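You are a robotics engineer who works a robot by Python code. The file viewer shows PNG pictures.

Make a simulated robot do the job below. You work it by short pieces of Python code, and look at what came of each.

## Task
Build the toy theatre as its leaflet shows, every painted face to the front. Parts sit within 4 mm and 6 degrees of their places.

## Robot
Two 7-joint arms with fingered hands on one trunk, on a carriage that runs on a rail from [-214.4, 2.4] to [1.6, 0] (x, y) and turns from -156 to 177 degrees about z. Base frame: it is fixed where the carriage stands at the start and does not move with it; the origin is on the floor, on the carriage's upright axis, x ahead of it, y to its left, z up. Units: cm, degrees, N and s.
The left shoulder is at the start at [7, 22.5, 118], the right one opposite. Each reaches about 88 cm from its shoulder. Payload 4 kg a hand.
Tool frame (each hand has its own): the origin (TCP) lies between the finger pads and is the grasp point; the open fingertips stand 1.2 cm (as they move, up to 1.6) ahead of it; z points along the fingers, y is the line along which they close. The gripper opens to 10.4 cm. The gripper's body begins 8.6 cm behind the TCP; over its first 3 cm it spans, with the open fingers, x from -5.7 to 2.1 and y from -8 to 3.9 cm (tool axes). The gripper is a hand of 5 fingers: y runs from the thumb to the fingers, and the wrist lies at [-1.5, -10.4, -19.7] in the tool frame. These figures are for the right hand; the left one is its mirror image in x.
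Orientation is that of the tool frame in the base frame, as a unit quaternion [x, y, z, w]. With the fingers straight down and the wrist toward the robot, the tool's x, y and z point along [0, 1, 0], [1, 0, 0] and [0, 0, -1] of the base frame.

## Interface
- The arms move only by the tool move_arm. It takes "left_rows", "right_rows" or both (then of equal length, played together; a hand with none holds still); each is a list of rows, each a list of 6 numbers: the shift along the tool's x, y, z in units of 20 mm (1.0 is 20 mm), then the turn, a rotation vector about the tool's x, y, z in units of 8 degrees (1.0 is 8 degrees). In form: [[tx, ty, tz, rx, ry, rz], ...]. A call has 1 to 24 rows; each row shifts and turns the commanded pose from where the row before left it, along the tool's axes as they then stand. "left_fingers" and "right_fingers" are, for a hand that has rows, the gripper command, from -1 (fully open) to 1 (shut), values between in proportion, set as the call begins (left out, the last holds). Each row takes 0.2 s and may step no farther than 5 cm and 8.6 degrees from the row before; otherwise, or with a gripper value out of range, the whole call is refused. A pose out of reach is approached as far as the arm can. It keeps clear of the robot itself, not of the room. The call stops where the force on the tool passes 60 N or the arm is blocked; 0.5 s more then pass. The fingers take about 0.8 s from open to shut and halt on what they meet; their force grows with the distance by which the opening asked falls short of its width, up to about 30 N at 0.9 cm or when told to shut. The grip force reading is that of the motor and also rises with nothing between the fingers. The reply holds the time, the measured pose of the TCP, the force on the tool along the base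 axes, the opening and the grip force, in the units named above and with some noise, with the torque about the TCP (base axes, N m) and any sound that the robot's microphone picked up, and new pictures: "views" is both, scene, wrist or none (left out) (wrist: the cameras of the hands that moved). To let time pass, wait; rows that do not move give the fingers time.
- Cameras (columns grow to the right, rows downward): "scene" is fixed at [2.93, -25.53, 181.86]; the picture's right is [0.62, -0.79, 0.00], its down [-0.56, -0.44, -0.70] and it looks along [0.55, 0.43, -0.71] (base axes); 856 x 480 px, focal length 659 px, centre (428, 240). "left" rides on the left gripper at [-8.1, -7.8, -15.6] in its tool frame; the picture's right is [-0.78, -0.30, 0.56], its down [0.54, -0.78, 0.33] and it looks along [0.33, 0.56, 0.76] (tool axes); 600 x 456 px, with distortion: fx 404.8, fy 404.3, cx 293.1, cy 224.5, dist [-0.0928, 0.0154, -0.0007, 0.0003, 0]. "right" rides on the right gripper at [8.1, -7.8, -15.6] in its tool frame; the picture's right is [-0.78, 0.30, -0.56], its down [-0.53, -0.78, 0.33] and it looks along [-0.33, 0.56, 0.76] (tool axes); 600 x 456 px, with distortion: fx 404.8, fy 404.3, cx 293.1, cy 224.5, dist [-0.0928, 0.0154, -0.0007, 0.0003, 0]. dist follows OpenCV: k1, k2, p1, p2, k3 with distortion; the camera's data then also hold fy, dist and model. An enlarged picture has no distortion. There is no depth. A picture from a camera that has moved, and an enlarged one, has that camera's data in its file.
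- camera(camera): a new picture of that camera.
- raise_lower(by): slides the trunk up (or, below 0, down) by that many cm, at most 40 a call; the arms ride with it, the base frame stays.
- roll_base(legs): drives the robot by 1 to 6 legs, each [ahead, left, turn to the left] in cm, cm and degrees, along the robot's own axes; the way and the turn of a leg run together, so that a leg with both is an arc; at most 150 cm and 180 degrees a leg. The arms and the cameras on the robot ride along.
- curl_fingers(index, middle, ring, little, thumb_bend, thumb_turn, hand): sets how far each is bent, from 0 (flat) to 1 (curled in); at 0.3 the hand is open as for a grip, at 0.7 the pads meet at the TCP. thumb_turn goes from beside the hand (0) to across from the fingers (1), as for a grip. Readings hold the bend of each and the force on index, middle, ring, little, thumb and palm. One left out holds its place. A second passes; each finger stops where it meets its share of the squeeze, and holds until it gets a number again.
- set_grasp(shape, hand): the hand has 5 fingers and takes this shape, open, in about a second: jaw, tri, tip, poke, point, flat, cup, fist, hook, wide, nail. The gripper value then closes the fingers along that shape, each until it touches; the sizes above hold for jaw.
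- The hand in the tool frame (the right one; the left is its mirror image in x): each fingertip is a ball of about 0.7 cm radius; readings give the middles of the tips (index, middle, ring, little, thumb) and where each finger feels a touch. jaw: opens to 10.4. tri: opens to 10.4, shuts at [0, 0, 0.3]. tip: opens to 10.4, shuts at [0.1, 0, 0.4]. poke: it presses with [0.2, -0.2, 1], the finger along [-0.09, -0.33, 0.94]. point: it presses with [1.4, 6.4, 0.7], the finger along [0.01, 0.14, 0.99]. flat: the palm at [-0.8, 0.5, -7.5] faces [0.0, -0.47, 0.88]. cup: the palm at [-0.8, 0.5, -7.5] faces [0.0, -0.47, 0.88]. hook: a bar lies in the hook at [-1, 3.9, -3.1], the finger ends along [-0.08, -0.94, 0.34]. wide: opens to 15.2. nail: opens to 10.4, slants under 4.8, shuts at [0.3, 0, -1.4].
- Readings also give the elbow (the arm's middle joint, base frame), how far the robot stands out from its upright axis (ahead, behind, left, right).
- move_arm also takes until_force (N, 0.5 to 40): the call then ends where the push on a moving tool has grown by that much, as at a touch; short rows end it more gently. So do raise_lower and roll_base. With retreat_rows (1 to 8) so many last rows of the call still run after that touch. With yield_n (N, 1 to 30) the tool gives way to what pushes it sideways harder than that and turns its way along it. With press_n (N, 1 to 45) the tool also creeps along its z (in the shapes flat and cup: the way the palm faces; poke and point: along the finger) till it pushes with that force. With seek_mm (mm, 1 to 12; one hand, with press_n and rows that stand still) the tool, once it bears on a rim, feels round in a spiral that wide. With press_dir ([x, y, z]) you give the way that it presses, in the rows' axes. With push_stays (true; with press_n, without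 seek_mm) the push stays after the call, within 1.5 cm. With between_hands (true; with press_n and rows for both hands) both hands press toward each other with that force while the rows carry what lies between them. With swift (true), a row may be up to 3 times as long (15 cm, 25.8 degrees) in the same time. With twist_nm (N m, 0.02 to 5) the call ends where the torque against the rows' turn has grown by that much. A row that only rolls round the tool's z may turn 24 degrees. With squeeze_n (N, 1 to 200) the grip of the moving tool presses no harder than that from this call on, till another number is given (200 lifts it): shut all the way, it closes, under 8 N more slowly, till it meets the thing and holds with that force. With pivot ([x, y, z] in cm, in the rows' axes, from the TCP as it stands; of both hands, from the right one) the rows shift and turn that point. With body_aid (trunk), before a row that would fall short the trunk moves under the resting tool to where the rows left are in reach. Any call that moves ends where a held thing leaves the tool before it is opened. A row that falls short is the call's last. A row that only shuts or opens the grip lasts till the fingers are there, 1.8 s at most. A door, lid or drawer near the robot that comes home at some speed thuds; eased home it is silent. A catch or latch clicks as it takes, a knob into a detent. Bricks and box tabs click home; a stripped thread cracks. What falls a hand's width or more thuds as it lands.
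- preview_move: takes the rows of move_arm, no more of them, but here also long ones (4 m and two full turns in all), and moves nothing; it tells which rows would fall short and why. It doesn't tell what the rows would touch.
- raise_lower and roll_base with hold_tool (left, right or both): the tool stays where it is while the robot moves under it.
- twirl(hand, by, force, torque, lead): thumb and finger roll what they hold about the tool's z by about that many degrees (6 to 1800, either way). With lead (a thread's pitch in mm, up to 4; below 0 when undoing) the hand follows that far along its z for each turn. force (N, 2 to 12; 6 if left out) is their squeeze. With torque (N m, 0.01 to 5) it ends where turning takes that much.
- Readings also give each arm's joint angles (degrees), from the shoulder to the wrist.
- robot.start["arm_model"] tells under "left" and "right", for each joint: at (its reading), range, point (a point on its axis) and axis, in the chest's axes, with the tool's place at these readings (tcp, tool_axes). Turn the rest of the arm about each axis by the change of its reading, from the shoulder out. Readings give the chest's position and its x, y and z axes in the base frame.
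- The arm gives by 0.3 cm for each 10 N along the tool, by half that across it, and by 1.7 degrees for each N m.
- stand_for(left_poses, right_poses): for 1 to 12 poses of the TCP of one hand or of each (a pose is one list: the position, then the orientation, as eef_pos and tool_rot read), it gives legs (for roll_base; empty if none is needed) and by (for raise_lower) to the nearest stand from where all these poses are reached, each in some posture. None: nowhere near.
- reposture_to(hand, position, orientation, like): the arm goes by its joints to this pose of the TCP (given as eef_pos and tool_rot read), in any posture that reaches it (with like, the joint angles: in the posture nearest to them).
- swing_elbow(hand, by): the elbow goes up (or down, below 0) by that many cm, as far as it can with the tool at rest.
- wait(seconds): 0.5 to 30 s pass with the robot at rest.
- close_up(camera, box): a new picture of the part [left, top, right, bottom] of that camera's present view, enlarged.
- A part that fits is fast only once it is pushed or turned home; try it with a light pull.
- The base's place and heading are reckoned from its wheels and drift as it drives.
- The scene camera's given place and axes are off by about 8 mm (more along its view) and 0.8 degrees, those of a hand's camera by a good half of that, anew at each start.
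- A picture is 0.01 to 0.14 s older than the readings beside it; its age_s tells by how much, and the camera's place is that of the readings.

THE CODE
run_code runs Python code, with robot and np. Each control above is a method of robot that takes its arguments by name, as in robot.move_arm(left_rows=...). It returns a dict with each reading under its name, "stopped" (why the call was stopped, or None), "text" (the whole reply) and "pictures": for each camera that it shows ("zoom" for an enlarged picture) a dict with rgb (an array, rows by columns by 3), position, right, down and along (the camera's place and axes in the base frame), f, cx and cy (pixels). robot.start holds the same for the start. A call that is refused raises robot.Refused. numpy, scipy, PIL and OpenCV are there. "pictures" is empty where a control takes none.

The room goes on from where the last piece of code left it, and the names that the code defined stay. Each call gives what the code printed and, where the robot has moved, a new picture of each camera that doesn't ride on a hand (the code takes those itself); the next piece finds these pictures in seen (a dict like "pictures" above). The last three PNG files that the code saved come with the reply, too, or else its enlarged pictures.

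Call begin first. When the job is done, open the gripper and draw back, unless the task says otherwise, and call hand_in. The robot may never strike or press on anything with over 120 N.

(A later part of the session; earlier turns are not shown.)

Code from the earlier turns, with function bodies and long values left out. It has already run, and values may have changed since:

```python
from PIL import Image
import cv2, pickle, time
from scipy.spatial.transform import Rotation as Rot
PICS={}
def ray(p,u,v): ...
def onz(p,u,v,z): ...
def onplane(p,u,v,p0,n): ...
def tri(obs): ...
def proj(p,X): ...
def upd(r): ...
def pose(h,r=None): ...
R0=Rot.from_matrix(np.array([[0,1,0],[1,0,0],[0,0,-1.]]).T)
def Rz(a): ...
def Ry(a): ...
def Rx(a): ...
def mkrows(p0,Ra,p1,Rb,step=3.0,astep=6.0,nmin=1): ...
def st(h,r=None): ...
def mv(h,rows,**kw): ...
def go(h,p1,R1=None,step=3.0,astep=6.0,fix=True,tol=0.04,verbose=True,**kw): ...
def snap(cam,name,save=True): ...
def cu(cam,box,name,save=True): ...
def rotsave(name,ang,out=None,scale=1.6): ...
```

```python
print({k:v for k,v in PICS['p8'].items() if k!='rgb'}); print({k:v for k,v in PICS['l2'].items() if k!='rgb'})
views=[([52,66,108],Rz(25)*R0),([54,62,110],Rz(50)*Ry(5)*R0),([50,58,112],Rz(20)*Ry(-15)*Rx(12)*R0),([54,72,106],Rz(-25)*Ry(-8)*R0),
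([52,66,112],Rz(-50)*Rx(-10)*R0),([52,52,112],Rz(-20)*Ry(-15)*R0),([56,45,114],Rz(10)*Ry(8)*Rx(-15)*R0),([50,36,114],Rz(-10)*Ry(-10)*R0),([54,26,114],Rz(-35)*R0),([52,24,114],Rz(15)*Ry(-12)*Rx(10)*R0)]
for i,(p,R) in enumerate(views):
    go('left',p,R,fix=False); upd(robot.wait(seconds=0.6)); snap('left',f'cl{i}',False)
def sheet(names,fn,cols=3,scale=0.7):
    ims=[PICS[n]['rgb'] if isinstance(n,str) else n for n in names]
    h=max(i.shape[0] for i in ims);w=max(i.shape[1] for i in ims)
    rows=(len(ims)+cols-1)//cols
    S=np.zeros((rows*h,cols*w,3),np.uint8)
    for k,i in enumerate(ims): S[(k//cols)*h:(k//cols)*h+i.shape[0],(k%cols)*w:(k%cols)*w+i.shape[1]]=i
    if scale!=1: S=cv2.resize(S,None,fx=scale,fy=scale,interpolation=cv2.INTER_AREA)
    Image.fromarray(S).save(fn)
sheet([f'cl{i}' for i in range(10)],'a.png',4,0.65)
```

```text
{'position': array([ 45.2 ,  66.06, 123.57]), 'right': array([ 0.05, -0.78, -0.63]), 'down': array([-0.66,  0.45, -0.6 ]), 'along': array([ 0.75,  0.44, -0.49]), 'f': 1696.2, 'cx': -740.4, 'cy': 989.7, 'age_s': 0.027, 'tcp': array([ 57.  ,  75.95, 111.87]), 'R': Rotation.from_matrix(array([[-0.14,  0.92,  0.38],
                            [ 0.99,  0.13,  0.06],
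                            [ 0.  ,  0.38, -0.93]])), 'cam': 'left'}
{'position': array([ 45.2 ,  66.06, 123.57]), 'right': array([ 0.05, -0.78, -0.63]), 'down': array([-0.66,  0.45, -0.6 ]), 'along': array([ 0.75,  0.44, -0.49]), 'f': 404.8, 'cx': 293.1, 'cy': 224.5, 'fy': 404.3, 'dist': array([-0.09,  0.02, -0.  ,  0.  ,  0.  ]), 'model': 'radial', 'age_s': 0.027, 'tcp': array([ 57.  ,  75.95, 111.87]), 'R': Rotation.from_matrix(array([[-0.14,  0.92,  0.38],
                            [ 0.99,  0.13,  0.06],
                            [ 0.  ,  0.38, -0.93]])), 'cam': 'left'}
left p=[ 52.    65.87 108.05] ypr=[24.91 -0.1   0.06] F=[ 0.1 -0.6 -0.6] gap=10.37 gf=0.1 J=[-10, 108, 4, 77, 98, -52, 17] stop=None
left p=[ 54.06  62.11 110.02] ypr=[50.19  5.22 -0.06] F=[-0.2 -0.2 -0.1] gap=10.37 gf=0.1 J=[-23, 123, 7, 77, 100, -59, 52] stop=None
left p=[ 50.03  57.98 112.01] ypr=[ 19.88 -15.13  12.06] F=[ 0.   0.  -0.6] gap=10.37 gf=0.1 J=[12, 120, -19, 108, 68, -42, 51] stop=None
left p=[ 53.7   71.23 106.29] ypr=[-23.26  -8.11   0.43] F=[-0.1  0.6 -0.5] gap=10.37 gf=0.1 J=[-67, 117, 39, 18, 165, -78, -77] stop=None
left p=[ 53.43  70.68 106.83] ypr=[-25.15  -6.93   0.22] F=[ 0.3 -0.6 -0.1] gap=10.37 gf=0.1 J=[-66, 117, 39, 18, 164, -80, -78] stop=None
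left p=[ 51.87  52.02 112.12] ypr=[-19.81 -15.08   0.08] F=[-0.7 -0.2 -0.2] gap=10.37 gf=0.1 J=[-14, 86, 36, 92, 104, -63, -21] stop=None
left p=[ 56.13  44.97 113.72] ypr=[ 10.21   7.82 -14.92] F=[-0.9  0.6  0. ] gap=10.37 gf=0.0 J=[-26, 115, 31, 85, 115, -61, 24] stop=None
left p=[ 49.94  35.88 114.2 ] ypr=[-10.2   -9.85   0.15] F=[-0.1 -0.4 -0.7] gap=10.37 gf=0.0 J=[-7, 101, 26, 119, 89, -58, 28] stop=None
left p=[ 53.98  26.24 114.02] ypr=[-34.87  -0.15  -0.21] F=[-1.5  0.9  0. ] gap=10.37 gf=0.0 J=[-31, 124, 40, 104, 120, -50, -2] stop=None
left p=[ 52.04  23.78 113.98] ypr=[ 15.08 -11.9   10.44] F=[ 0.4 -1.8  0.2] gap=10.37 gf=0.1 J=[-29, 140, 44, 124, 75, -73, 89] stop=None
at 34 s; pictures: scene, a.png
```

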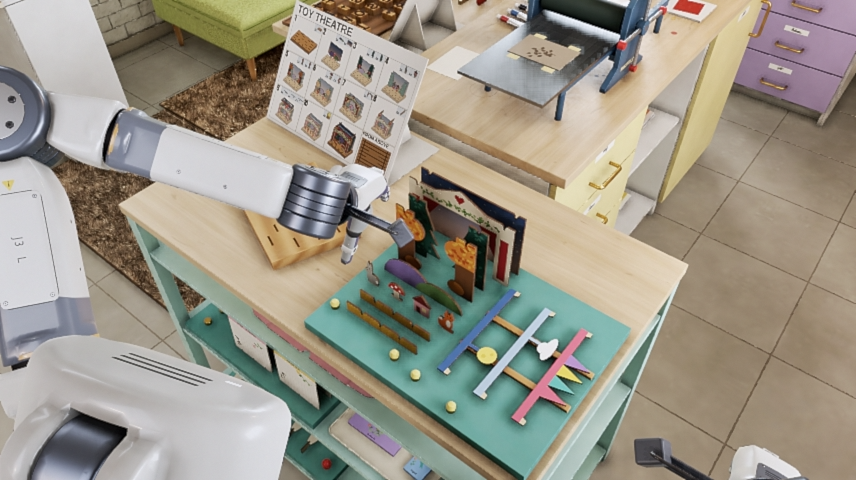

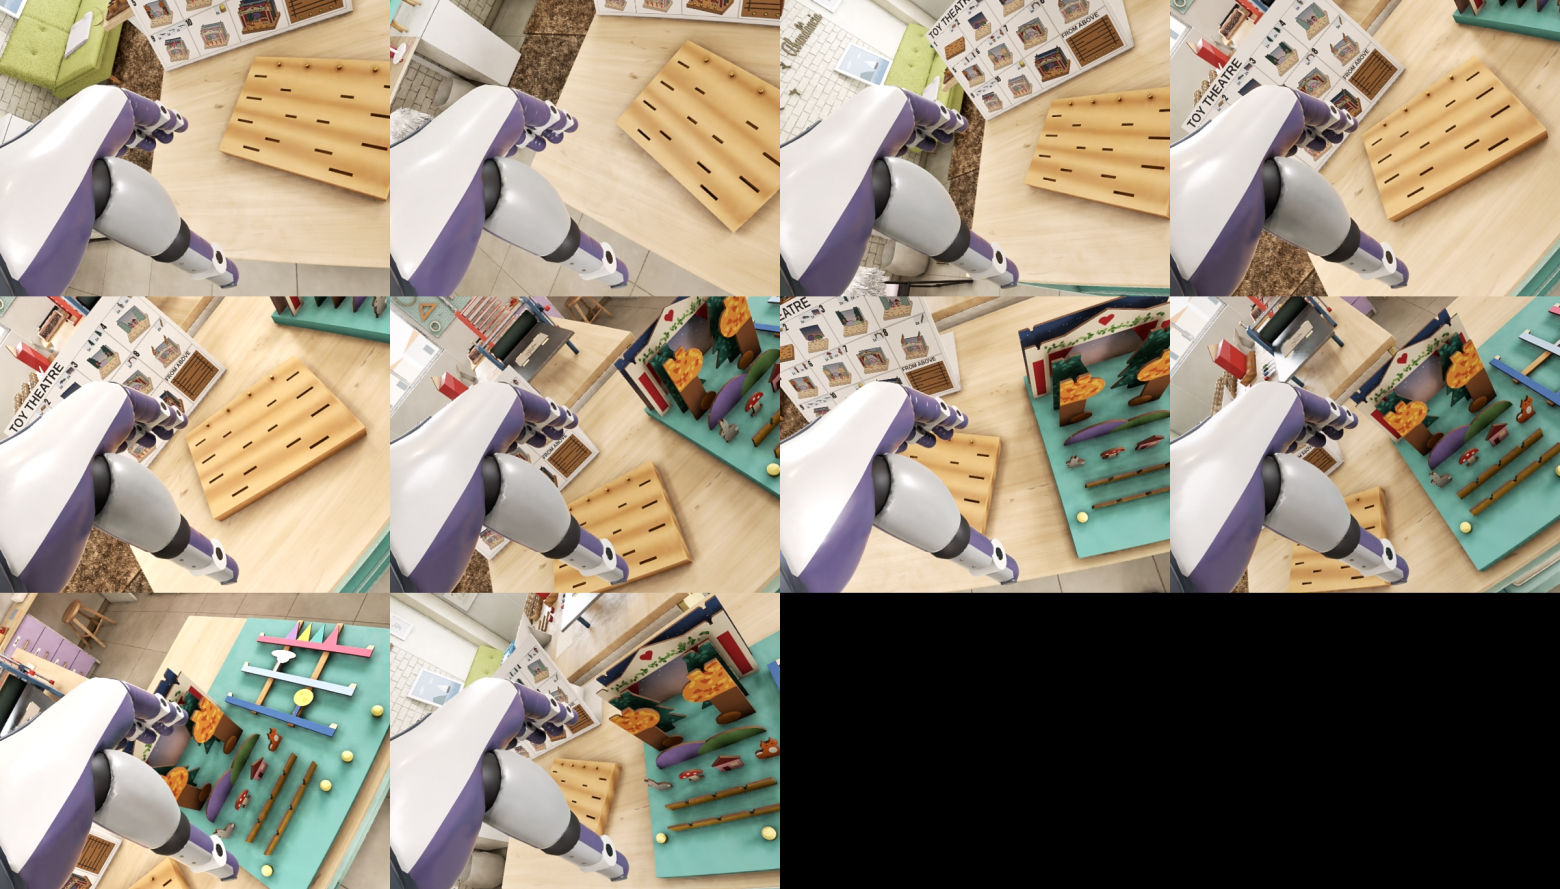

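```python
go('left',[42,55,112],Rz(10)*R0,fix=False)
views=[([46,-22,114],R0),([52,-12,112],Rz(10)*R0),([54,-4,112],Rz(30)*Ry(-5)*R0),([54,-2,110],Rz(-10)*Ry(-10)*Rx(-8)*R0),([52,6,114],Rz(15)*Ry(-15)*R0),
([52,10,114],Rz(45)*Ry(-10)*Rx(10)*R0),([50,16,114],Rz(30)*Ry(-20)*R0),([46,20,114],Rz(50)*Ry(-15)*R0),([50,2,108],Rz(0)*Ry(-25)*Rx(12)*R0),([56,-8,106],Rz(20)*Ry(5)*R0)]
for i,(p,R) in enumerate(views):
    go('right',p,R,fix=False); upd(robot.wait(seconds=0.6)); snap('right',f'cr{i}',False)
sheet([f'cr{i}' for i in range(10)],'a.png',4,0.65)
```

```text
left p=[ 41.87  55.18 111.88] ypr=[ 9.82 -0.24 -0.1 ] F=[-0.7  0.2  0.7] gap=10.37 gf=0.1 J=[-8, 75, 48, 106, 75, -95, 12] stop=None
right p=[ 45.89 -21.9  113.99] ypr=[ 0.   -0.08 -0.08] F=[-0.6  0.   0.1] gap=10.37 gf=0.1 J=[86, 57, -52, 128, -106, 104, -118] stop=None
right p=[ 52.1  -12.11 111.96] ypr=[ 9.98  0.42 -0.21] F=[ 0.5 -0.2  0. ] gap=10.4 gf=0.0 J=[86, 40, -59, 116, -114, 99, -123] stop=None
right p=[ 53.9   -4.04 111.95] ypr=[30.07 -4.97 -0.58] F=[-0.8  0.  -1.3] gap=10.4 gf=0.2 J=[84, 32, -61, 111, -116, 87, -138] stop=None
right p=[ 54.07  -2.04 109.92] ypr=[-10.17 -10.09  -7.85] F=[-0.5 -0.7 -0.6] gap=10.4 gf=0.0 J=[101, 17, -84, 107, -124, 108, -91] stop=None
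right p=[ 52.02   5.95 114.21] ypr=[ 14.88 -15.12   0.32] F=[ 0.5 -0.1 -0.5] gap=10.4 gf=0.0 J=[104, 18, -81, 112, -124, 87, -101] stop=None
right p=[ 52.01  10.07 113.9 ] ypr=[45.35 -9.98  9.95] F=[-0.9  1.2  0.5] gap=10.4 gf=0.1 J=[95, 21, -73, 100, -102, 64, -140] stop=None
right p=[ 50.01  16.05 114.05] ypr=[ 29.76 -20.01   0.16] F=[-1.1  0.3 -0.4] gap=10.4 gf=0.1 J=[102, 8, -82, 107, -130, 77, -106] stop=None
right p=[ 46.13  20.15 113.95] ypr=[ 50.01 -15.01   0.08] F=[-0.4  0.  -0.1] gap=10.4 gf=0.0 J=[101, 6, -79, 102, -117, 66, -125] stop=None
right p=[ 49.81   1.82 107.89] ypr=[  0.11 -25.06  11.87] F=[-0.1 -0.1 -0.8] gap=10.4 gf=0.1 J=[91, 25, -87, 130, -150, 95, -78] stop=None
right p=[ 55.94  -8.04 105.9 ] ypr=[20.06  4.94  0.46] F=[0.  0.6 0.2] gap=10.4 gf=0.0 J=[95, 37, -82, 105, -107, 78, -130] stop=None
at 59 s; pictures: scene, a.png
```

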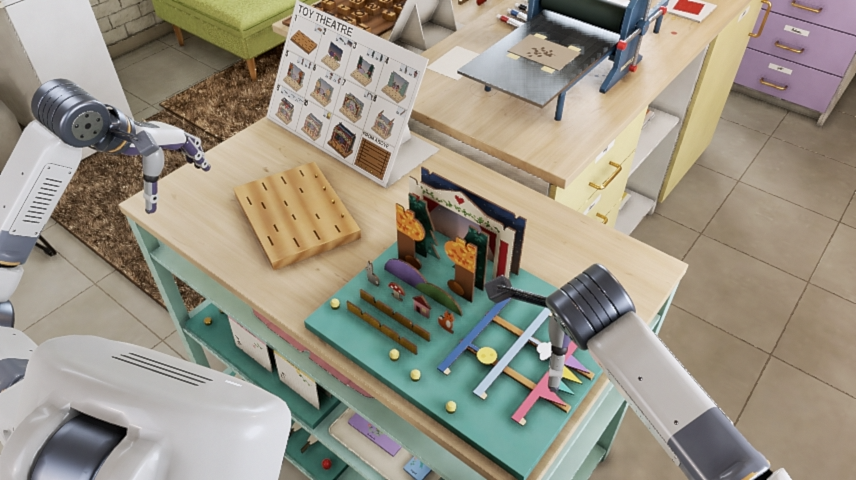

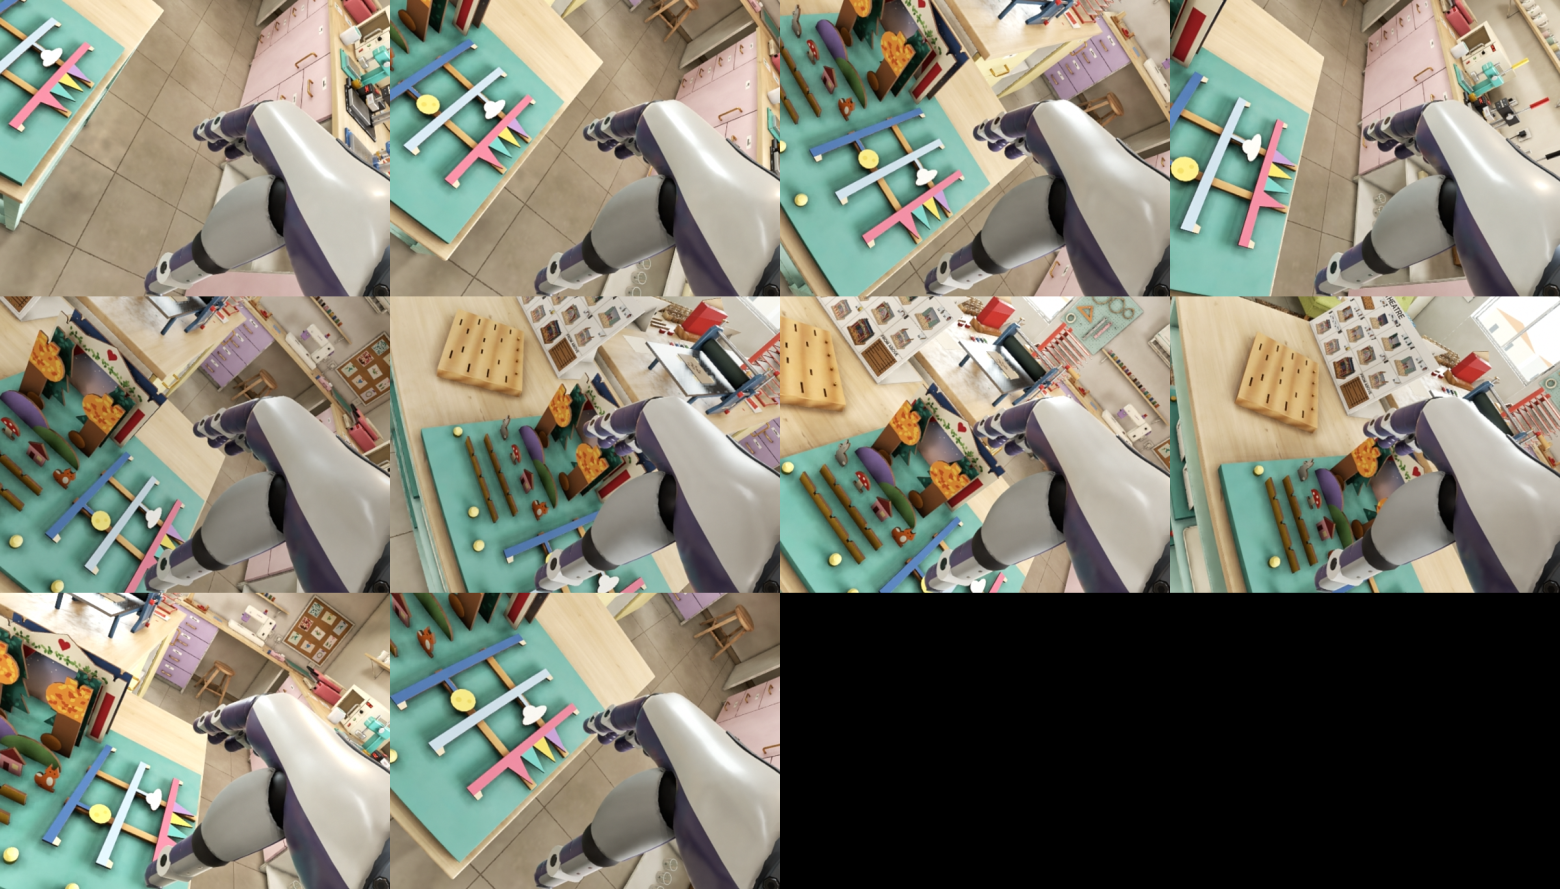

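```python
from scipy.optimize import least_squares
names=['l0','l1','l2']+[f'cl{i}' for i in range(10)]+['r0']+[f'cr{i}' for i in range(10)]+['s0']
PICS['l0']['cam']='left';PICS['r0']['cam']='right';PICS['s0']['cam']='scene'
maskL=np.full((456,600),255,np.uint8)
cv2.fillPoly(maskL,[np.array([[0,200],[130,120],[200,125],[300,170],[295,230],[235,250],[300,350],[350,365],[380,440],[340,456],[240,415],[150,365],[100,456],[0,456]])],0)
maskR=np.full((456,600),255,np.uint8)
cv2.fillPoly(maskR,[np.array([[600,250],[460,148],[390,145],[290,190],[290,235],[360,260],[370,290],[290,365],[230,395],[210,456],[300,456],[430,400],[470,456],[600,456]])],0)
maskS=np.full((480,856),255,np.uint8); cv2.fillPoly(maskS,[np.array([[0,200],[130,140],[290,190],[290,240],[230,280],[200,330],[300,400],[300,480],[0,480]])],0); maskS[430:,620:]=0
sift=cv2.SIFT_create(nfeatures=5000,contrastThreshold=0.02,enable_precise_upscale=True)
FE={}
for n in names:
    p=PICS[n]; g=cv2.cvtColor(p['rgb'],cv2.COLOR_RGB2GRAY)
    k,d=sift.detectAndCompute(g,{'left':maskL,'right':maskR,'scene':maskS}[p['cam']])
    uv=np.array([q.pt for q in k])
    K=np.array([[p['f'],0,p['cx']],[0,p.get('fy',p['f']),p['cy']],[0,0,1.]])
    xy=cv2.undistortPointsIter(uv[:,None,:],K,np.array(p.get('dist',np.zeros(5)),float),None,None,(3,20,1e-8))[:,0]
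    d=np.sqrt(d/d.sum(1,keepdims=True))
    FE[n]=(uv,xy,d.astype(np.float32),np.array([q.size for q in k]))
def camRt(p,cal=None):
    Rm=np.array([p['right'],p['down'],p['along']],float).T
    U,_,Vt=np.linalg.svd(Rm); Rm=U@Vt
    t=np.array(p['position'],float)
    if cal is not None:
        t=t+Rm@cal[:3]; Rm=Rm@Rot.from_rotvec(np.radians(cal[3:6])).as_matrix()
    return Rm,t
bf=cv2.BFMatcher()
M=[]
for i,a in enumerate(names):
  for j,b in enumerate(names):
    if j<=i: continue
    Ra,ta=camRt(PICS[a]);Rb,tb=camRt(PICS[b])
    if np.linalg.norm(ta-tb)<3: continue
    m=bf.knnMatch(FE[a][2],FE[b][2],k=2)
    g=np.array([(x.queryIdx,x.trainIdx) for x,y in m if x.distance<0.72*y.distance])
    if len(g)<3: continue
    da=np.c_[FE[a][1][g[:,0]],np.ones(len(g))]@Ra.T; db=np.c_[FE[b][1][g[:,1]],np.ones(len(g))]@Rb.T
    da/=np.linalg.norm(da,axis=1)[:,None];db/=np.linalg.norm(db,axis=1)[:,None]
    n=np.cross(tb-ta,da);n/=np.linalg.norm(n,axis=1)[:,None]
    e=np.abs((n*db).sum(1))
    ok=(e<0.04)&(FE[a][3][g[:,0]]<8)&(FE[b][3][g[:,1]]<8)
    for q in g[ok]: M.append((i,q[0],j,q[1]))
print(len(M))
par={}
def find(x):
    while par.setdefault(x,x)!=x: par[x]=par[par[x]]; x=par[x]
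    return x
for i,a,j,b in M: par[find((i,a))]=find((j,b))
T={}
for x in list(par): T.setdefault(find(x),[]).append(x)
tracks=[t for t in T.values() if len(set(i for i,_ in t))==len(t)]
print(len(tracks),np.bincount([len(t) for t in tracks]))
def setup(tracks):
    ti=np.array([k for k,t in enumerate(tracks) for _ in t]); vi=np.array([i for t in tracks for i,_ in t]); xy=np.array([FE[names[i]][1][a] for t in tracks for i,a in t]); return ti,vi,xy
ci={'left':0,'right':1,'scene':2}
def resid(x,S,full=False):
    ti,vi,xy=S
    Rs=[];ts=[]
    for n in names:
        Rm,t=camRt(PICS[n],x[6*ci[PICS[n]['cam']]:][:6]);Rs.append(Rm);ts.append(t)
    Rs=np.array(Rs)[vi];ts=np.array(ts)[vi]
    xy2=xy+x[18:20]/400
    d=np.einsum('nij,nj->ni',Rs,np.c_[xy2,np.ones(len(xy))]);d/=np.linalg.norm(d,axis=1)[:,None]
    w=np.ones(len(d))
    for it in range(2):
        Mx=(np.eye(3)-d[:,:,None]*d[:,None,:])*w[:,None,None]
        A=np.zeros((ti.max()+1,3,3));b=np.zeros((ti.max()+1,3));np.add.at(A,ti,Mx);np.add.at(b,ti,np.einsum('nij,nj->ni',Mx,ts))
        X=np.linalg.solve(A+1e-12*np.eye(3),b[:,:,None])[:,:,0]
        c=np.einsum('nji,nj->ni',Rs,X[ti]-ts); w=(50/np.maximum(np.linalg.norm(c,axis=1),10))**2
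    r=(c[:,:2]/c[:,2:]-xy2)*400
    if full: return r,X,c
    return np.r_[r.ravel(),x[:18]*0.5,x[18:]*100]
x=np.zeros(20);tr=tracks
for thr in [15,4,2,1.2]:
    S=setup(tr);r,X,c=resid(x,S,True);e=np.zeros(len(tr));np.maximum.at(e,S[0],np.linalg.norm(r,axis=1)+1000*(c[:,2]<15))
    tr=[t for t,q in zip(tr,e) if q<thr];S=setup(tr)
    sol=least_squares(resid,x,args=(S,),loss='soft_l1',f_scale=0.4);x=sol.x
    r,X,c=resid(x,S,True);print(thr,len(tr),np.median(np.linalg.norm(r,axis=1)),x)
cov=np.linalg.inv(sol.jac.T@sol.jac)*0.3**2;print(np.sqrt(np.diag(cov)))
for i,n in enumerate(names): print(n,(S[1]==i).sum(),np.round(np.median(np.linalg.norm(r[S[1]==i],axis=1)),2),r[S[1]==i].mean(0),end=' | ')
```

```text
11701
2287 [   0    0 1232  475  261  138   71   59   25   14    7    4    0    0    1]
15 2185 0.394848369653671 [ 0.02  0.56  0.15 -0.19 -0.07  0.38 -0.01 -0.32 -0.16 -0.65  0.44  0.1   0.28  0.92  0.64  0.18  0.2   0.21  0.    0.  ]
4 2126 0.38800813990900174 [ 0.03  0.57  0.15 -0.19 -0.08  0.37 -0.02 -0.31 -0.16 -0.64  0.45  0.1   0.24  0.96  0.64  0.2   0.21  0.2   0.    0.  ]
2 2063 0.3769635864828579 [ 0.03  0.56  0.15 -0.2  -0.09  0.37 -0.02 -0.32 -0.17 -0.64  0.45  0.1   0.22  0.95  0.63  0.2   0.22  0.2   0.    0.  ]
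1.2 1847 0.33444111161030116 [-0.04  0.55  0.11 -0.19 -0.03  0.4  -0.01 -0.37 -0.18 -0.69  0.45  0.12  0.13  0.8   0.54  0.15  0.26  0.22  0.   -0.  ]
[0.01 0.01 0.01 0.01 0.01 0.01 0.01 0.01 0.01 0.01 0.01 0.01 0.08 0.07 0.07 0.03 0.03 0.02 0.   0.  ]
l0 186 0.31 [0.13 0.13] | l1 213 0.28 [-0.16 -0.07] | l2 310 0.25 [ 0.03 -0.15] | cl0 108 0.37 [-0.04  0.26] | cl1 35 0.46 [-0.27 -0.18] | cl2 250 0.44 [0.23 0.27] | cl3 185 0.33 [-0.19 -0.14] | cl4 180 0.35 [0.23 0.01] | cl5 133 0.4 [-0.19 -0.29] | cl6 247 0.34 [-0.18 -0.12] | cl7 137 0.5 [-0.32  0.19] | cl8 73 0.45 [0.34 0.11] | cl9 262 0.28 [0.11 0.04] | r0 120 0.31 [-0.26  0.07] | cr0 168 0.33 [0.07 0.09] | cr1 171 0.39 [0.02 0.02] | cr2 200 0.44 [-0.21  0.26] | cr3 143 0.31 [ 0.02 -0.14] | cr4 417 0.46 [ 0.15 -0.29] | cr5 334 0.29 [-0.1   0.06] | cr6 322 0.42 [0.23 0.07] | cr7 257 0.24 [-0.15  0.02] | cr8 391 0.32 [-0.05  0.06] | cr9 145 0.34 [-0.04 -0.09] | s0 228 0.18 [0.01 0.  ] |
at 59 s; pictures: none, as the robot has not moved
```

```python
S=setup(tr)
nv=len(names)
def resid2(x,S,full=False,pv=False,intr=True):
    ti,vi,xy=S
    Rs=[];ts=[];xy2=xy.copy()
    for k,n in enumerate(names):
        c=ci[PICS[n]['cam']]
        cal=x[6*c:][:6].copy()
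        if pv and c<2: cal=cal+x[30+6*k:][:6]
        Rm,t=camRt(PICS[n],cal);Rs.append(Rm);ts.append(t)
        if intr:
            q=x[18+4*c:][:4]; m=vi==k; z=xy[m]; xy2[m]=z*(1+q[0]/100+q[3]/100*(z**2).sum(1)[:,None])+q[1:3]/400
    Rs=np.array(Rs)[vi];ts=np.array(ts)[vi]
    d=np.einsum('nij,nj->ni',Rs,np.c_[xy2,np.ones(len(xy))]);d/=np.linalg.norm(d,axis=1)[:,None]
    w=np.ones(len(d))
    for it in range(2):
        Mx=(np.eye(3)-d[:,:,None]*d[:,None,:])*w[:,None,None]
        A=np.zeros((ti.max()+1,3,3));b=np.zeros((ti.max()+1,3));np.add.at(A,ti,Mx);np.add.at(b,ti,np.einsum('nij,nj->ni',Mx,ts))
        X=np.linalg.solve(A+1e-12*np.eye(3),b[:,:,None])[:,:,0]
        c=np.einsum('nji,nj->ni',Rs,X[ti]-ts); w=(50/np.maximum(np.linalg.norm(c,axis=1),10))**2
    r=(c[:,:2]/c[:,2:]-xy2)*400
    if full: return r,X,c
    return np.r_[r.ravel(),x[:18]*0.3,x[18:30]*0.2,x[30:]*3]
t0=time.time()
s1=least_squares(resid2,np.r_[x[:18],np.zeros(12)],args=(S,),loss='soft_l1',f_scale=0.4,max_nfev=12)
r,X,c=resid2(s1.x,S,True);print(np.median(np.linalg.norm(r,axis=1)),s1.x[:18],s1.x[18:],time.time()-t0)
s2=least_squares(lambda x:resid2(x,S,pv=True),np.r_[s1.x,np.zeros(6*nv)],loss='soft_l1',f_scale=0.4,max_nfev=8)
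r,X,c=resid2(s2.x,S,True,pv=True);print(np.median(np.linalg.norm(r,axis=1)),s2.x[:18],s2.x[18:30],time.time()-t0)
for k,n in enumerate(names): print(n,s2.x[30+6*k:][:6])
```

```text
0.3261557603558624 [-0.13  0.66 -0.06 -0.19 -0.14  0.37 -0.06 -0.44 -0.15 -0.81  0.29  0.1  -0.26  0.67  0.11  0.19  0.06  0.19] [-0.36  1.44 -0.77  0.07  0.03  1.42 -0.53  0.08 -0.37  2.53  0.69  1.46] 2.0244765281677246
0.1462540915209373 [-0.06  0.53  0.15 -0.14 -0.15  0.26  0.08 -0.41 -0.23 -0.53  0.39 -0.02  0.09  0.76  0.22  0.12  0.18  0.08] [-0.21  0.56  0.2  -0.05 -0.12  0.3   0.67 -0.01 -0.18  0.83 -0.3   0.71] 13.800742149353027
l0 [ 0.07 -0.    0.02  0.02 -0.05 -0.04]
l1 [-0.03 -0.    0.02  0.01  0.04 -0.  ]
l2 [ 0.03 -0.01 -0.01 -0.02  0.04  0.01]
cl0 [-0.02  0.05  0.14  0.05  0.07 -0.02]
cl1 [ 0.02  0.06 -0.04  0.09 -0.04  0.04]
cl2 [ 0.07  0.03  0.06 -0.03  0.06 -0.03]
cl3 [-0.06 -0.05  0.01 -0.01  0.02 -0.01]
cl4 [ 0.11 -0.12  0.09 -0.1  -0.1  -0.01]
cl5 [-0.07 -0.01 -0.08  0.01 -0.06  0.07]
cl6 [-0.02 -0.02 -0.06  0.03 -0.03  0.01]
cl7 [-0.13 -0.01 -0.06 -0.12 -0.05 -0.02]
cl8 [ 0.02  0.05 -0.05 -0.01  0.04 -0.01]
cl9 [ 0.01  0.02 -0.    0.05  0.05  0.03]
r0 [-0.03  0.11 -0.    0.09 -0.04  0.02]
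cr0 [ 0.06 -0.1   0.15 -0.07  0.05 -0.04]
cr1 [-0.05  0.01 -0.07 -0.02  0.08 -0.07]
cr2 [ 0.04  0.05  0.05 -0.03 -0.02 -0.03]
cr3 [-0.08 -0.03 -0.04  0.08  0.02 -0.09]
cr4 [ 0.06 -0.11  0.05  0.03 -0.01  0.02]
cr5 [ 0.07  0.02  0.08 -0.02 -0.08  0.02]
cr6 [-0.06 -0.05 -0.09 -0.06  0.09  0.04]
cr7 [-0.07 -0.    0.   -0.04 -0.    0.03]
cr8 [-0.02  0.01 -0.02  0.   -0.04  0.06]
cr9 [ 0.09  0.07 -0.07  0.05 -0.03  0.01]
s0 [0. 0. 0. 0. 0. 0.]
at 59 s; pictures: none, as the robot has not moved
```

```python
CAL={'left':s2.x[0:6].copy(),'right':s2.x[6:12].copy(),'scene':s2.x[12:18].copy()}
def g32(p): return cv2.cvtColor(p['rgb'],cv2.COLOR_RGB2GRAY).astype(np.float32)
ref=cu('right',[130,130,230,206],'ref',False)
print(st('right'))
for k,d in enumerate([[0.5,0,0],[-0.5,0,0],[0,0.5,0],[0,-0.5,0],[0,0,-0.5],[0.5,0,0],[0.02,0,0],[-0.02,0,0]]):
    mv('right',[d+[0,0,0]]); r=mv('right',[[-q for q in d]+[0,0,0]])
    p=cu('right',[130,130,230,206],'t',False)
    sh=cv2.phaseCorrelate(g32(ref),g32(p))[0]
    r2=upd(robot.wait(seconds=0.5))
    p=cu('right',[130,130,230,206],'t',False)
    sh2=cv2.phaseCorrelate(g32(ref),g32(p))[0]
    print(d,r['right_eef_pos'],r2['right_eef_pos'],r['right_tool_rot'],r['left_eef_pos'],'shift mm',np.array(sh)/p['f']*370,np.array(sh2)/p['f']*370,r['clock'])
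```

```text
right p=[ 55.9   -7.99 105.91] ypr=[20.06  4.78  0.43] F=[-0.5  0.2  0.1] gap=10.4 gf=0.1 J=[95, 37, -82, 105, -107, 78, -130] stop=None
[0.5, 0, 0] [56.01, -8.05, 106.04] [56.0, -8.08, 106.04] [0.573, 0.819, -0.032, -0.027] [42.01, 55.17, 111.92] shift mm [-0.44  0.49] [-0.59  0.2 ] 60.6
[-0.5, 0, 0] [55.97, -7.89, 106.03] [55.98, -7.91, 106.04] [0.573, 0.819, -0.032, -0.026] [42.01, 55.21, 111.9] shift mm [0.41 0.2 ] [0.22 0.21] 62.4
[0, 0.5, 0] [55.98, -7.97, 105.96] [56.02, -7.98, 105.94] [0.573, 0.819, -0.032, -0.026] [41.98, 55.17, 111.94] shift mm [-0.43  0.63] [-0.59  0.33] 64.2
[0, -0.5, 0] [55.98, -8.01, 106.02] [55.98, -8.01, 106.02] [0.574, 0.818, -0.032, -0.027] [42.0, 55.18, 111.92] shift mm [-0.13  0.1 ] [-0.22  0.2 ] 66.1
[0, 0, -0.5] [56.04, -8.1, 105.98] [56.04, -8.1, 106.01] [0.573, 0.819, -0.032, -0.027] [42.02, 55.17, 111.92] shift mm [-0.27  0.19] [-0.57  0.4 ] 67.9
[0.5, 0, 0] [56.07, -8.09, 106.04] [56.08, -8.07, 106.06] [0.574, 0.818, -0.031, -0.027] [42.02, 55.08, 111.72] shift mm [-0.73  0.43] [-0.99  0.66] 69.6
[0.02, 0, 0] [55.97, -8.0, 106.0] [55.97, -8.01, 106.01] [0.574, 0.818, -0.031, -0.027] [42.02, 55.12, 111.7] shift mm [-0.5   0.52] [-0.55  0.51] 70.9
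[-0.02, 0, 0] [55.92, -8.13, 106.1] [55.92, -8.14, 106.1] [0.574, 0.818, -0.031, -0.027] [42.02, 55.12, 111.7] shift mm [-0.61  0.04] [-0.71 -0.02] 72.2
at 73 s; pictures: scene, 139_zoom.png, 142_zoom.png, 144_zoom.png
```

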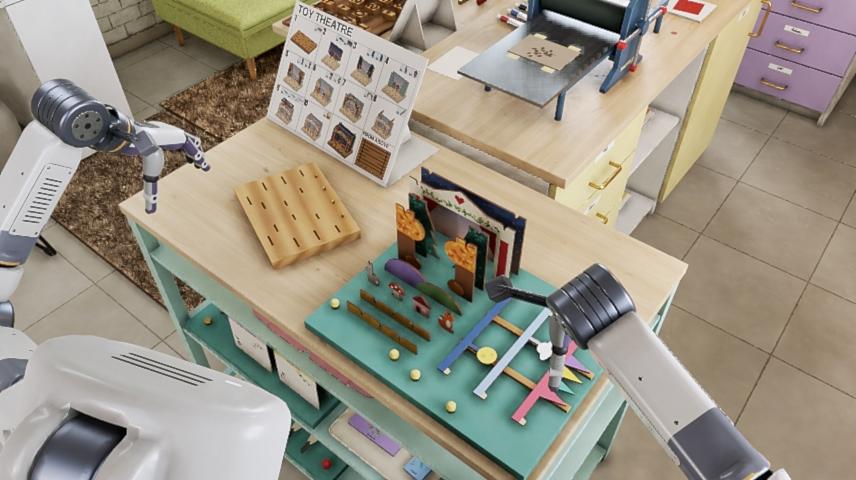

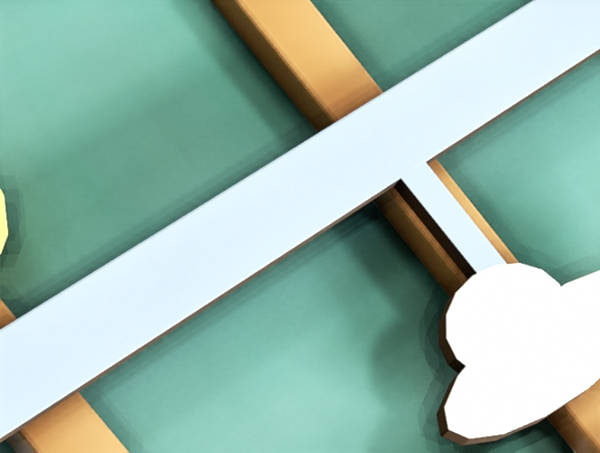

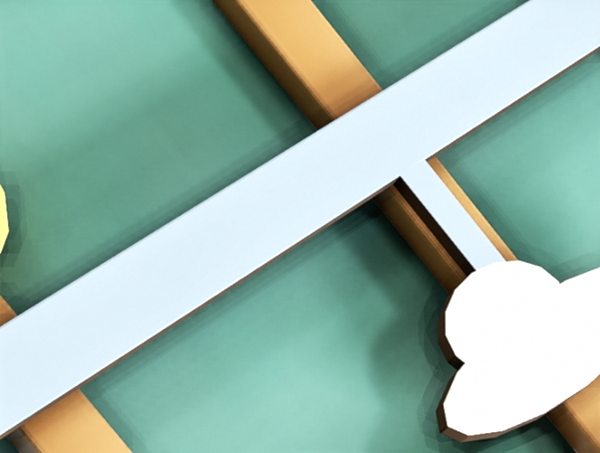

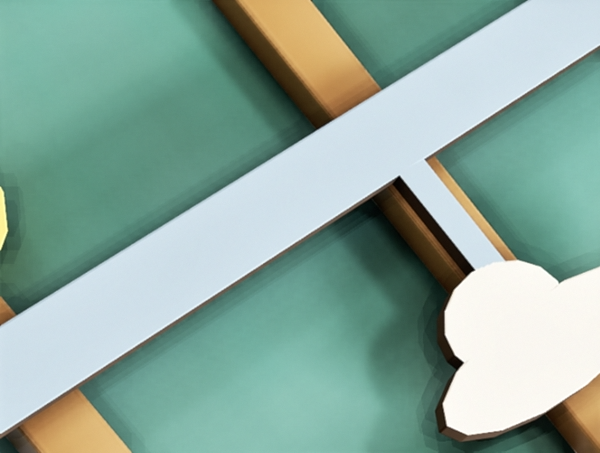

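```python
def f3(y):
    q=np.array([0,0.5,0.5,0]*2+[0,0.3,0.3,0]); return np.r_[y[:18],q,y[18:]]
s3=least_squares(lambda y:resid2(f3(y),S,pv=True),np.r_[s2.x[:18],s2.x[30:]],loss='soft_l1',f_scale=0.4,max_nfev=8)
xx=f3(s3.x); r,X,c=resid2(xx,S,True,pv=True);print(np.median(np.linalg.norm(r,axis=1)),xx[:18])
CAL={'left':xx[0:6].copy(),'right':xx[6:12].copy(),'scene':xx[12:18].copy()}
def applycal(p,extra=None):
    if 'raw' not in p: p['raw']={k:np.array(p[k]).copy() for k in ['position','right','down','along']}
    cal=CAL[p['cam']]+(extra if extra is not None else 0)
    Rm,t=camRt(p['raw'],cal); p['position']=t;p['right'],p['down'],p['along']=Rm.T; return p
for k,n in enumerate(names): applycal(PICS[n],xx[30+6*k:][:6])
_snap=snap;_cu=cu
def snap(cam,name,save=True): return applycal(_snap(cam,name,save))
def cu(cam,box,name,save=True): return applycal(_cu(cam,box,name,save))
def rect(p,o,ex,ey,xr,yr,ppc=40,grid=1.0,label=True):
    "view on the plane o+a*ex+b*ey; a to the right, b up"
    if isinstance(p,str): p=PICS[p]
    a=np.arange(xr[0],xr[1],1/ppc)+0.5/ppc;b=np.arange(yr[1],yr[0],-1/ppc)-0.5/ppc
    A,B=np.meshgrid(a,b);P=np.array(o,float)+A[...,None]*np.array(ex,float)+B[...,None]*np.array(ey,float)
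    uv=(proj(p,P.reshape(-1,3))-0.5).reshape(A.shape+(2,)).astype(np.float32)
    im=cv2.remap(p['rgb'],uv[...,0],uv[...,1],cv2.INTER_CUBIC)
    if grid:
        ov=im.copy()
        for g in np.arange(np.ceil(xr[0]/grid)*grid,xr[1],grid):
            u=int(round((g-xr[0])*ppc)); cv2.line(ov,(u,0),(u,im.shape[0]),(0,255,255),1)
        for g in np.arange(np.ceil(yr[0]/grid)*grid,yr[1],grid):
            v=int(round((yr[1]-g)*ppc)); cv2.line(ov,(0,v),(im.shape[1],v),(0,255,255),1)
        im=cv2.addWeighted(ov,0.3,im,0.7,0)
        if label:
            for g in np.arange(np.ceil(xr[0]/grid)*grid,xr[1],grid):
                u=int(round((g-xr[0])*ppc))
                for col,th in (((0,0,0),3),((255,255,0),1)): cv2.putText(im,f'{g:g}',(u+1,12),0,0.38,col,th,cv2.LINE_AA)
            for g in np.arange(np.ceil(yr[0]/grid)*grid,yr[1],grid):
                v=int(round((yr[1]-g)*ppc))
                for col,th in (((0,0,0),3),((255,255,0),1)): cv2.putText(im,f'{g:g}',(1,v-2),0,0.38,col,th,cv2.LINE_AA)
    return im
def save(im,fn='a.png'): Image.fromarray(im).save(fn)
P=PICS
print('basecorner',tri([(P['s0'],273,264),(P['l0'],312,288),(P['l1'],597,235)]))
print('basecorner far',tri([(P['s0'],361,231),(P['l0'],309,130),(P['l1'],553,73)]))
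print('traycorner',tri([(P['s0'],305,322),(P['l0'],472,262)]))
# height of base top by photo-consistency
for z in np.arange(86,88.6,0.2):
    ims=[cv2.cvtColor(rect(n,[0,0,z],[0,-1,0],[1,0,0],(-70,-52),(58,72),20,0),cv2.COLOR_RGB2GRAY).astype(float) for n in ['l1','cl3','cl0','cr7']]
    ims=[i-cv2.GaussianBlur(i,(0,0),6) for i in ims]; ims=[(i-i.mean())/i.std() for i in ims]
    print(round(z,1),[round((ims[0]*i).mean(),2) for i in ims[1:]])
save(rect('l1',[0,0,87],[0,-1,0],[1,0,0],(-78,-42),(48,82),28,2))
```

```text
0.1468366965305896 [-0.07  0.52  0.22 -0.13 -0.15  0.26  0.08 -0.4  -0.2  -0.55  0.38 -0.02  0.15  0.78  0.35  0.21  0.22  0.09]
basecorner (array([54.37, 52.98, 83.74]), [0.3, 0.45, 0.2])
basecorner far (array([72.04, 45.35, 84.21]), [0.06, 0.05, 0.1])
traycorner (array([48.07, 37.78, 83.86]), [0.06, 0.06])
86.0 [np.float64(-0.36), np.float64(0.26), np.float64(-0.07)]
86.2 [np.float64(-0.43), np.float64(0.16), np.float64(-0.09)]
86.4 [np.float64(-0.42), np.float64(0.06), np.float64(-0.09)]
86.6 [np.float64(-0.36), np.float64(-0.02), np.float64(-0.07)]
86.8 [np.float64(-0.27), np.float64(-0.1), np.float64(-0.04)]
87.0 [np.float64(-0.17), np.float64(-0.17), np.float64(-0.03)]
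87.2 [np.float64(-0.1), np.float64(-0.24), np.float64(-0.02)]
87.4 [np.float64(-0.04), np.float64(-0.29), np.float64(-0.02)]
87.6 [np.float64(-0.01), np.float64(-0.33), np.float64(-0.02)]
87.8 [np.float64(0.01), np.float64(-0.36), np.float64(-0.02)]
88.0 [np.float64(0.02), np.float64(-0.37), np.float64(-0.01)]
88.2 [np.float64(0.03), np.float64(-0.37), np.float64(-0.01)]
88.4 [np.float64(0.03), np.float64(-0.36), np.float64(-0.0)]
at 73 s; pictures: a.png
```

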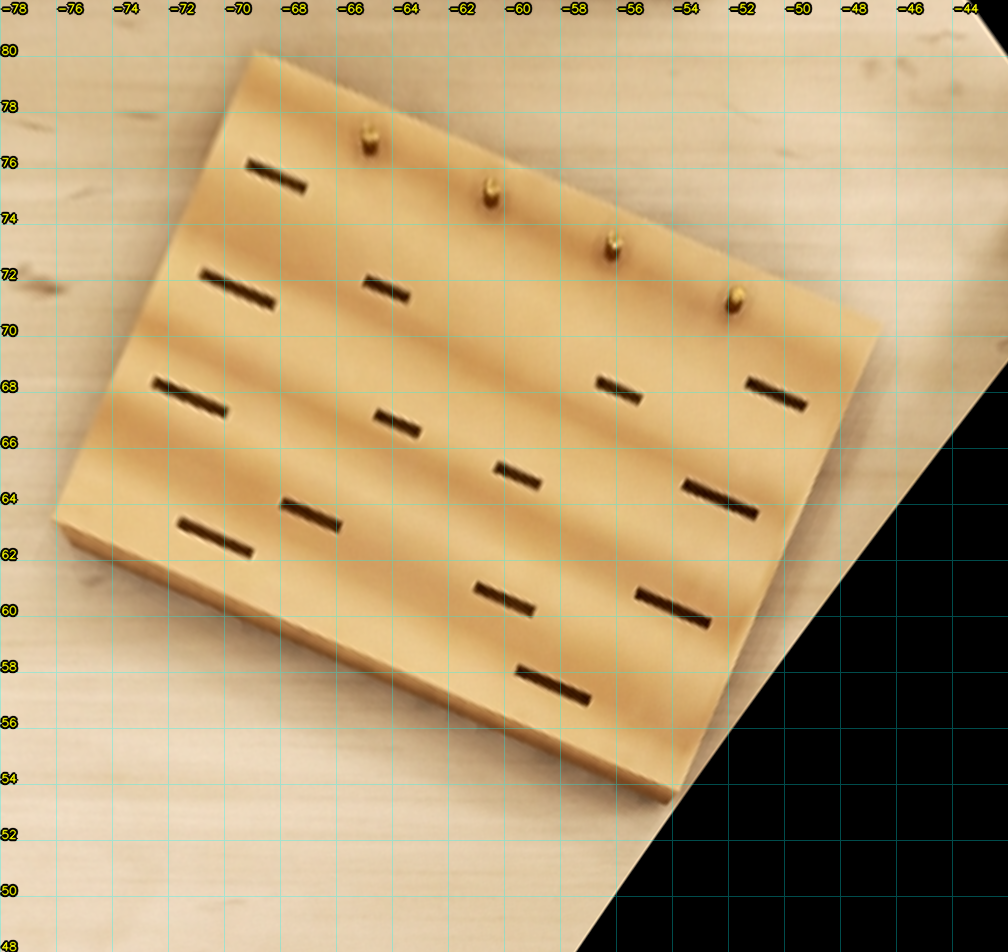

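```python
def blobs(n,z,xr=(-82,-42),yr=(50,86),ppc=30,thr=0.55):
    im=rect(n,[0,0,z],[0,-1,0],[1,0,0],xr,yr,ppc,0); g=im[...,0].astype(np.float32)
    bg=cv2.medianBlur(im[...,0],61).astype(np.float32)
    m=((g<thr*bg)&(bg>120)).astype(np.uint8); k,lab,stt,cen=cv2.connectedComponentsWithStats(m)
    out=[]
    for i in range(1,k):
        A=stt[i,4]/ppc**2
        if 0.35<A<2.0:
            v,u=np.nonzero(lab==i); pts=np.c_[yr[1]-(v+0.5)/ppc,-(xr[0]+(u+0.5)/ppc)]
            w,V=np.linalg.eigh(np.cov(pts.T)); L=np.sqrt(12*w[1]);W=np.sqrt(12*w[0])
            if W<0.7 and L>1.3: out.append((pts.mean(0),L,W))
    return out
ref=blobs('l1',84); print(len(ref))
SL=[]
for c0,L,W in ref:
    obs=[(P['l1'],*proj(P['l1'],[*c0,84])[0])]
    for n in ['cl0','cl1','cl2','cl3','cl4','cl5','cr7','cr5']:
        for c1,_,_ in blobs(n,84):
            if np.linalg.norm(c1-c0)<0.6: obs.append((P[n],*proj(P[n],[*c1,84])[0]))
    X,e=tri(obs); SL.append(X); print(X,round(L,2),round(W,2),e)
SL=np.array(SL)
```

```text
15
[ 11.4   46.31 162.61] 2.0 0.43 [0.0]
[77.68 68.52 84.48] 2.39 0.33 [0.01, 0.02, 0.02, 0.01, 0.02, 0.03, 0.02, 0.02]
[73.37 69.96 84.5 ] 2.97 0.35 [0.03, 0.02, 0.02, 0.01, 0.02, 0.01, 0.03]
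[73.4  64.3  84.45] 1.76 0.36 [0.02, 0.02, 0.04, 0.01, 0.02, 0.01, 0.02, 0.02]
[69.56 55.51 84.46] 1.8 0.36 [0.02, 0.02, 0.03, 0.01, 0.02, 0.02, 0.01, 0.02, 0.02]
[69.4  49.55 84.47] 2.43 0.38 [0.01, 0.0, 0.01, 0.02, 0.02]
[69.28 71.77 84.48] 2.95 0.36 [0.01, 0.0, 0.03, 0.01, 0.01, 0.01, 0.04, 0.05]
[68.28 63.9  84.5 ] 1.82 0.36 [0.01, 0.0, 0.02, 0.01, 0.0, 0.01, 0.02]
[66.31 59.33 84.47] 1.82 0.36 [0.03, 0.01, 0.04, 0.02, 0.0, 0.02, 0.03, 0.02, 0.03]
[65.49 51.78 84.42] 3.07 0.4 [0.14, 0.34, 0.28, 0.03, 0.15, 0.17, 0.11, 0.07, 0.07]
[64.83 67.18 84.48] 2.39 0.38 [0.01, 0.03, 0.05, 0.03, 0.0, 0.02, 0.01, 0.04]
[63.95 70.81 84.47] 3.04 0.34 [0.03, 0.01, 0.04, 0.04, 0.0, 0.01, 0.05, 0.02, 0.06]
[61.62 59.84 84.49] 2.41 0.37 [0.01, 0.01, 0.05, 0.01, 0.03, 0.02, 0.02, 0.02, 0.05]
[61.29 53.45 84.47] 3.05 0.39 [0.01, 0.01, 0.04, 0.03, 0.02, 0.02, 0.03, 0.04, 0.04]
[58.36 57.99 84.47] 3.05 0.38 [0.02, 0.01, 0.04, 0.01, 0.03, 0.02, 0.04, 0.03, 0.06]
at 73 s; pictures: none, as the robot has not moved
```

```python
SL=SL[1:]
SL[8]=onz(P['l1'],*proj(P['l1'],[*ref[9][0],84])[0],84.47)
d=SL[0]-SL[4]+SL[1]-SL[8]+SL[5]-SL[12]; d[2]=0; eu=d/np.linalg.norm(d); ew=np.array([-eu[1],eu[0],0])
c0=(SL[[0,4,1,8,5,12,10,13]]).mean(0); print(eu,ew,c0,np.degrees(np.arctan2(ew[1],ew[0])))
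for s_ in SL: print(np.round([(s_-c0)@eu,(s_-c0)@ew],2))
pz=cu('scene',[228,155,371,275],'zb',False)
save(rect('zb',c0,eu,ew,(-15,15),(-13,11),36,1),'a.png')
save(rect('cl3',c0,eu,ew,(-15,15),(-13,11),36,1),'b.png')
```

```text
[0.4  0.92 0.  ] [-0.92  0.4   0.  ] [67.34 61.71 84.48] 156.4436037454992
[10.37 -6.75]
[ 9.97 -2.24]
[ 4.8  -4.52]
[-4.8  -4.51]
[-10.33  -6.75]
[9.99 2.25]
[2.38 0.01]
[-2.59 -0.  ]
[-9.98 -2.24]
[4.   4.49]
[6.99 6.74]
[-4.   4.5]
[-10.     2.25]
[-7.    6.74]
at 73 s; pictures: a.png, b.png
```

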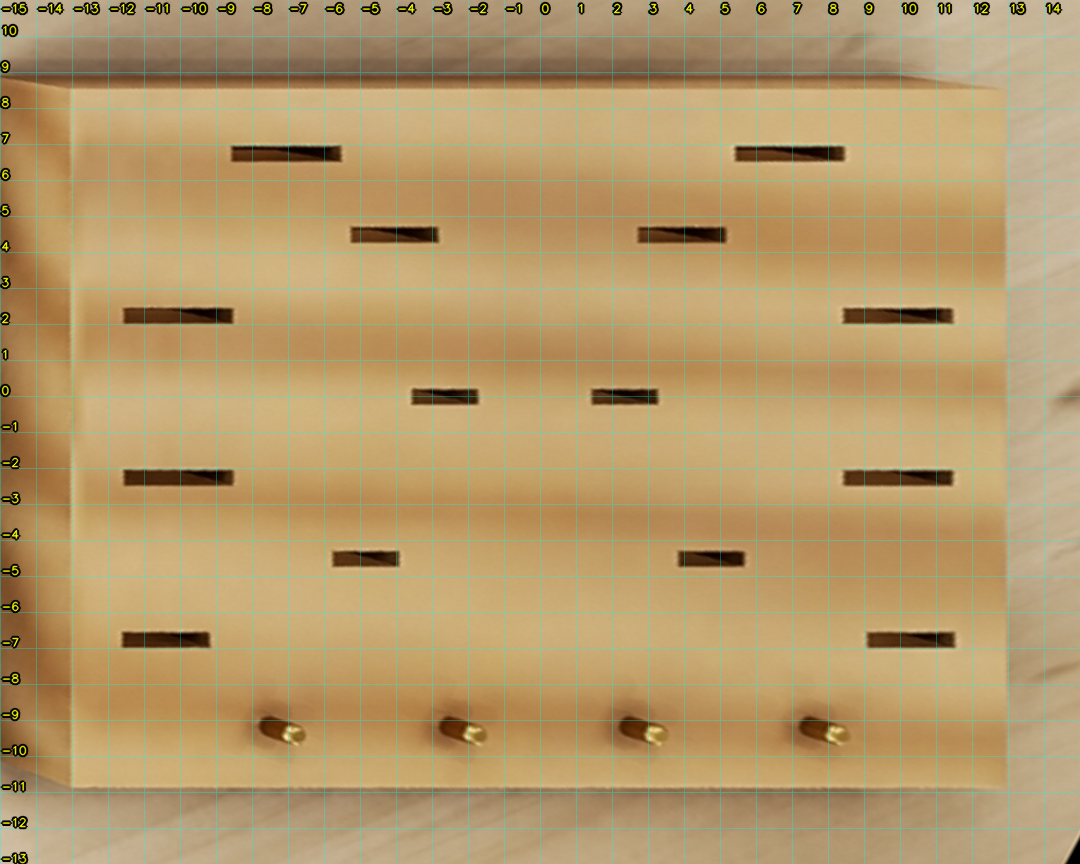

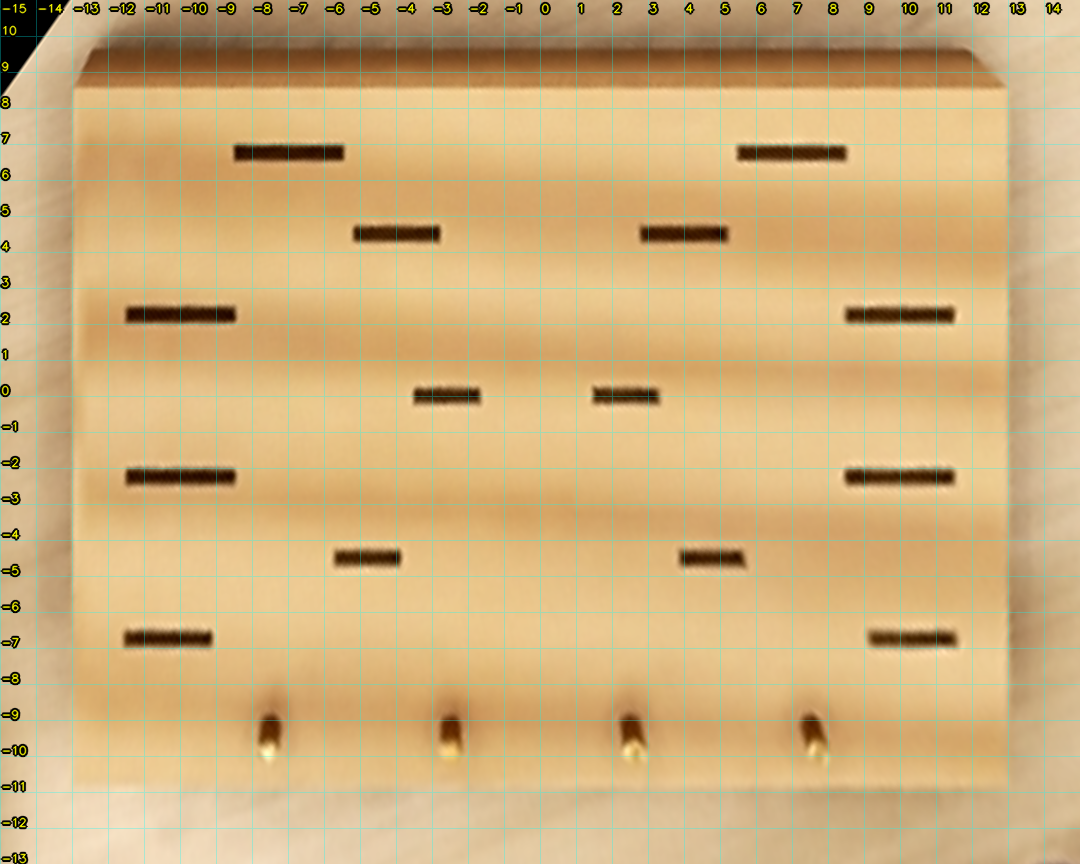

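```python
SLOTS={'backL':(-7,6.75,3.05),'backR':(7,6.75,3.05),'hillL':(-4,4.5,2.45),'hillR':(4,4.5,2.45),'firL':(-10,2.25,3.05),'firR':(10,2.25,3.05),'rabbit':(-2.6,0,1.85),'house':(2.4,0,1.85),
'treeL':(-10,-2.25,3.05),'treeR':(10,-2.25,3.05),'fox':(-4.8,-4.5,1.85),'mush':(4.8,-4.5,1.85),'proL':(-10.35,-6.75,2.45),'proR':(10.35,-6.75,2.45)}
BASE0=(c0.copy(),eu.copy(),ew.copy())
go('right',[46,-22,114],R0,fix=False)
cu('scene',[295,150,545,390],'zt',False)
a=rect('zt',[0,0,83.9],[0,-1,0],[1,0,0],(-41,-11),(46,86),24,2)
b=rect('cl9',[0,0,83.9],[0,-1,0],[1,0,0],(-41,-11),(46,86),24,2)
save(np.hstack([a,b]))
a=rect('cl6',[0,0,83.9],[0,-1,0],[1,0,0],(-41,-11),(46,86),24,2)
b=rect('cr5',[0,0,83.9],[0,-1,0],[1,0,0],(-41,-11),(46,86),24,2)
save(np.hstack([a,b]),'b.png')
```

```text
right p=[ 46.02 -21.82 114.13] ypr=[ 0.16  0.16 -0.49] F=[-0.4 -0.4  0. ] gap=10.4 gf=0.1 J=[104, 61, -73, 128, -101, 94, -116] stop=None
at 75 s; pictures: scene, a.png, b.png
```

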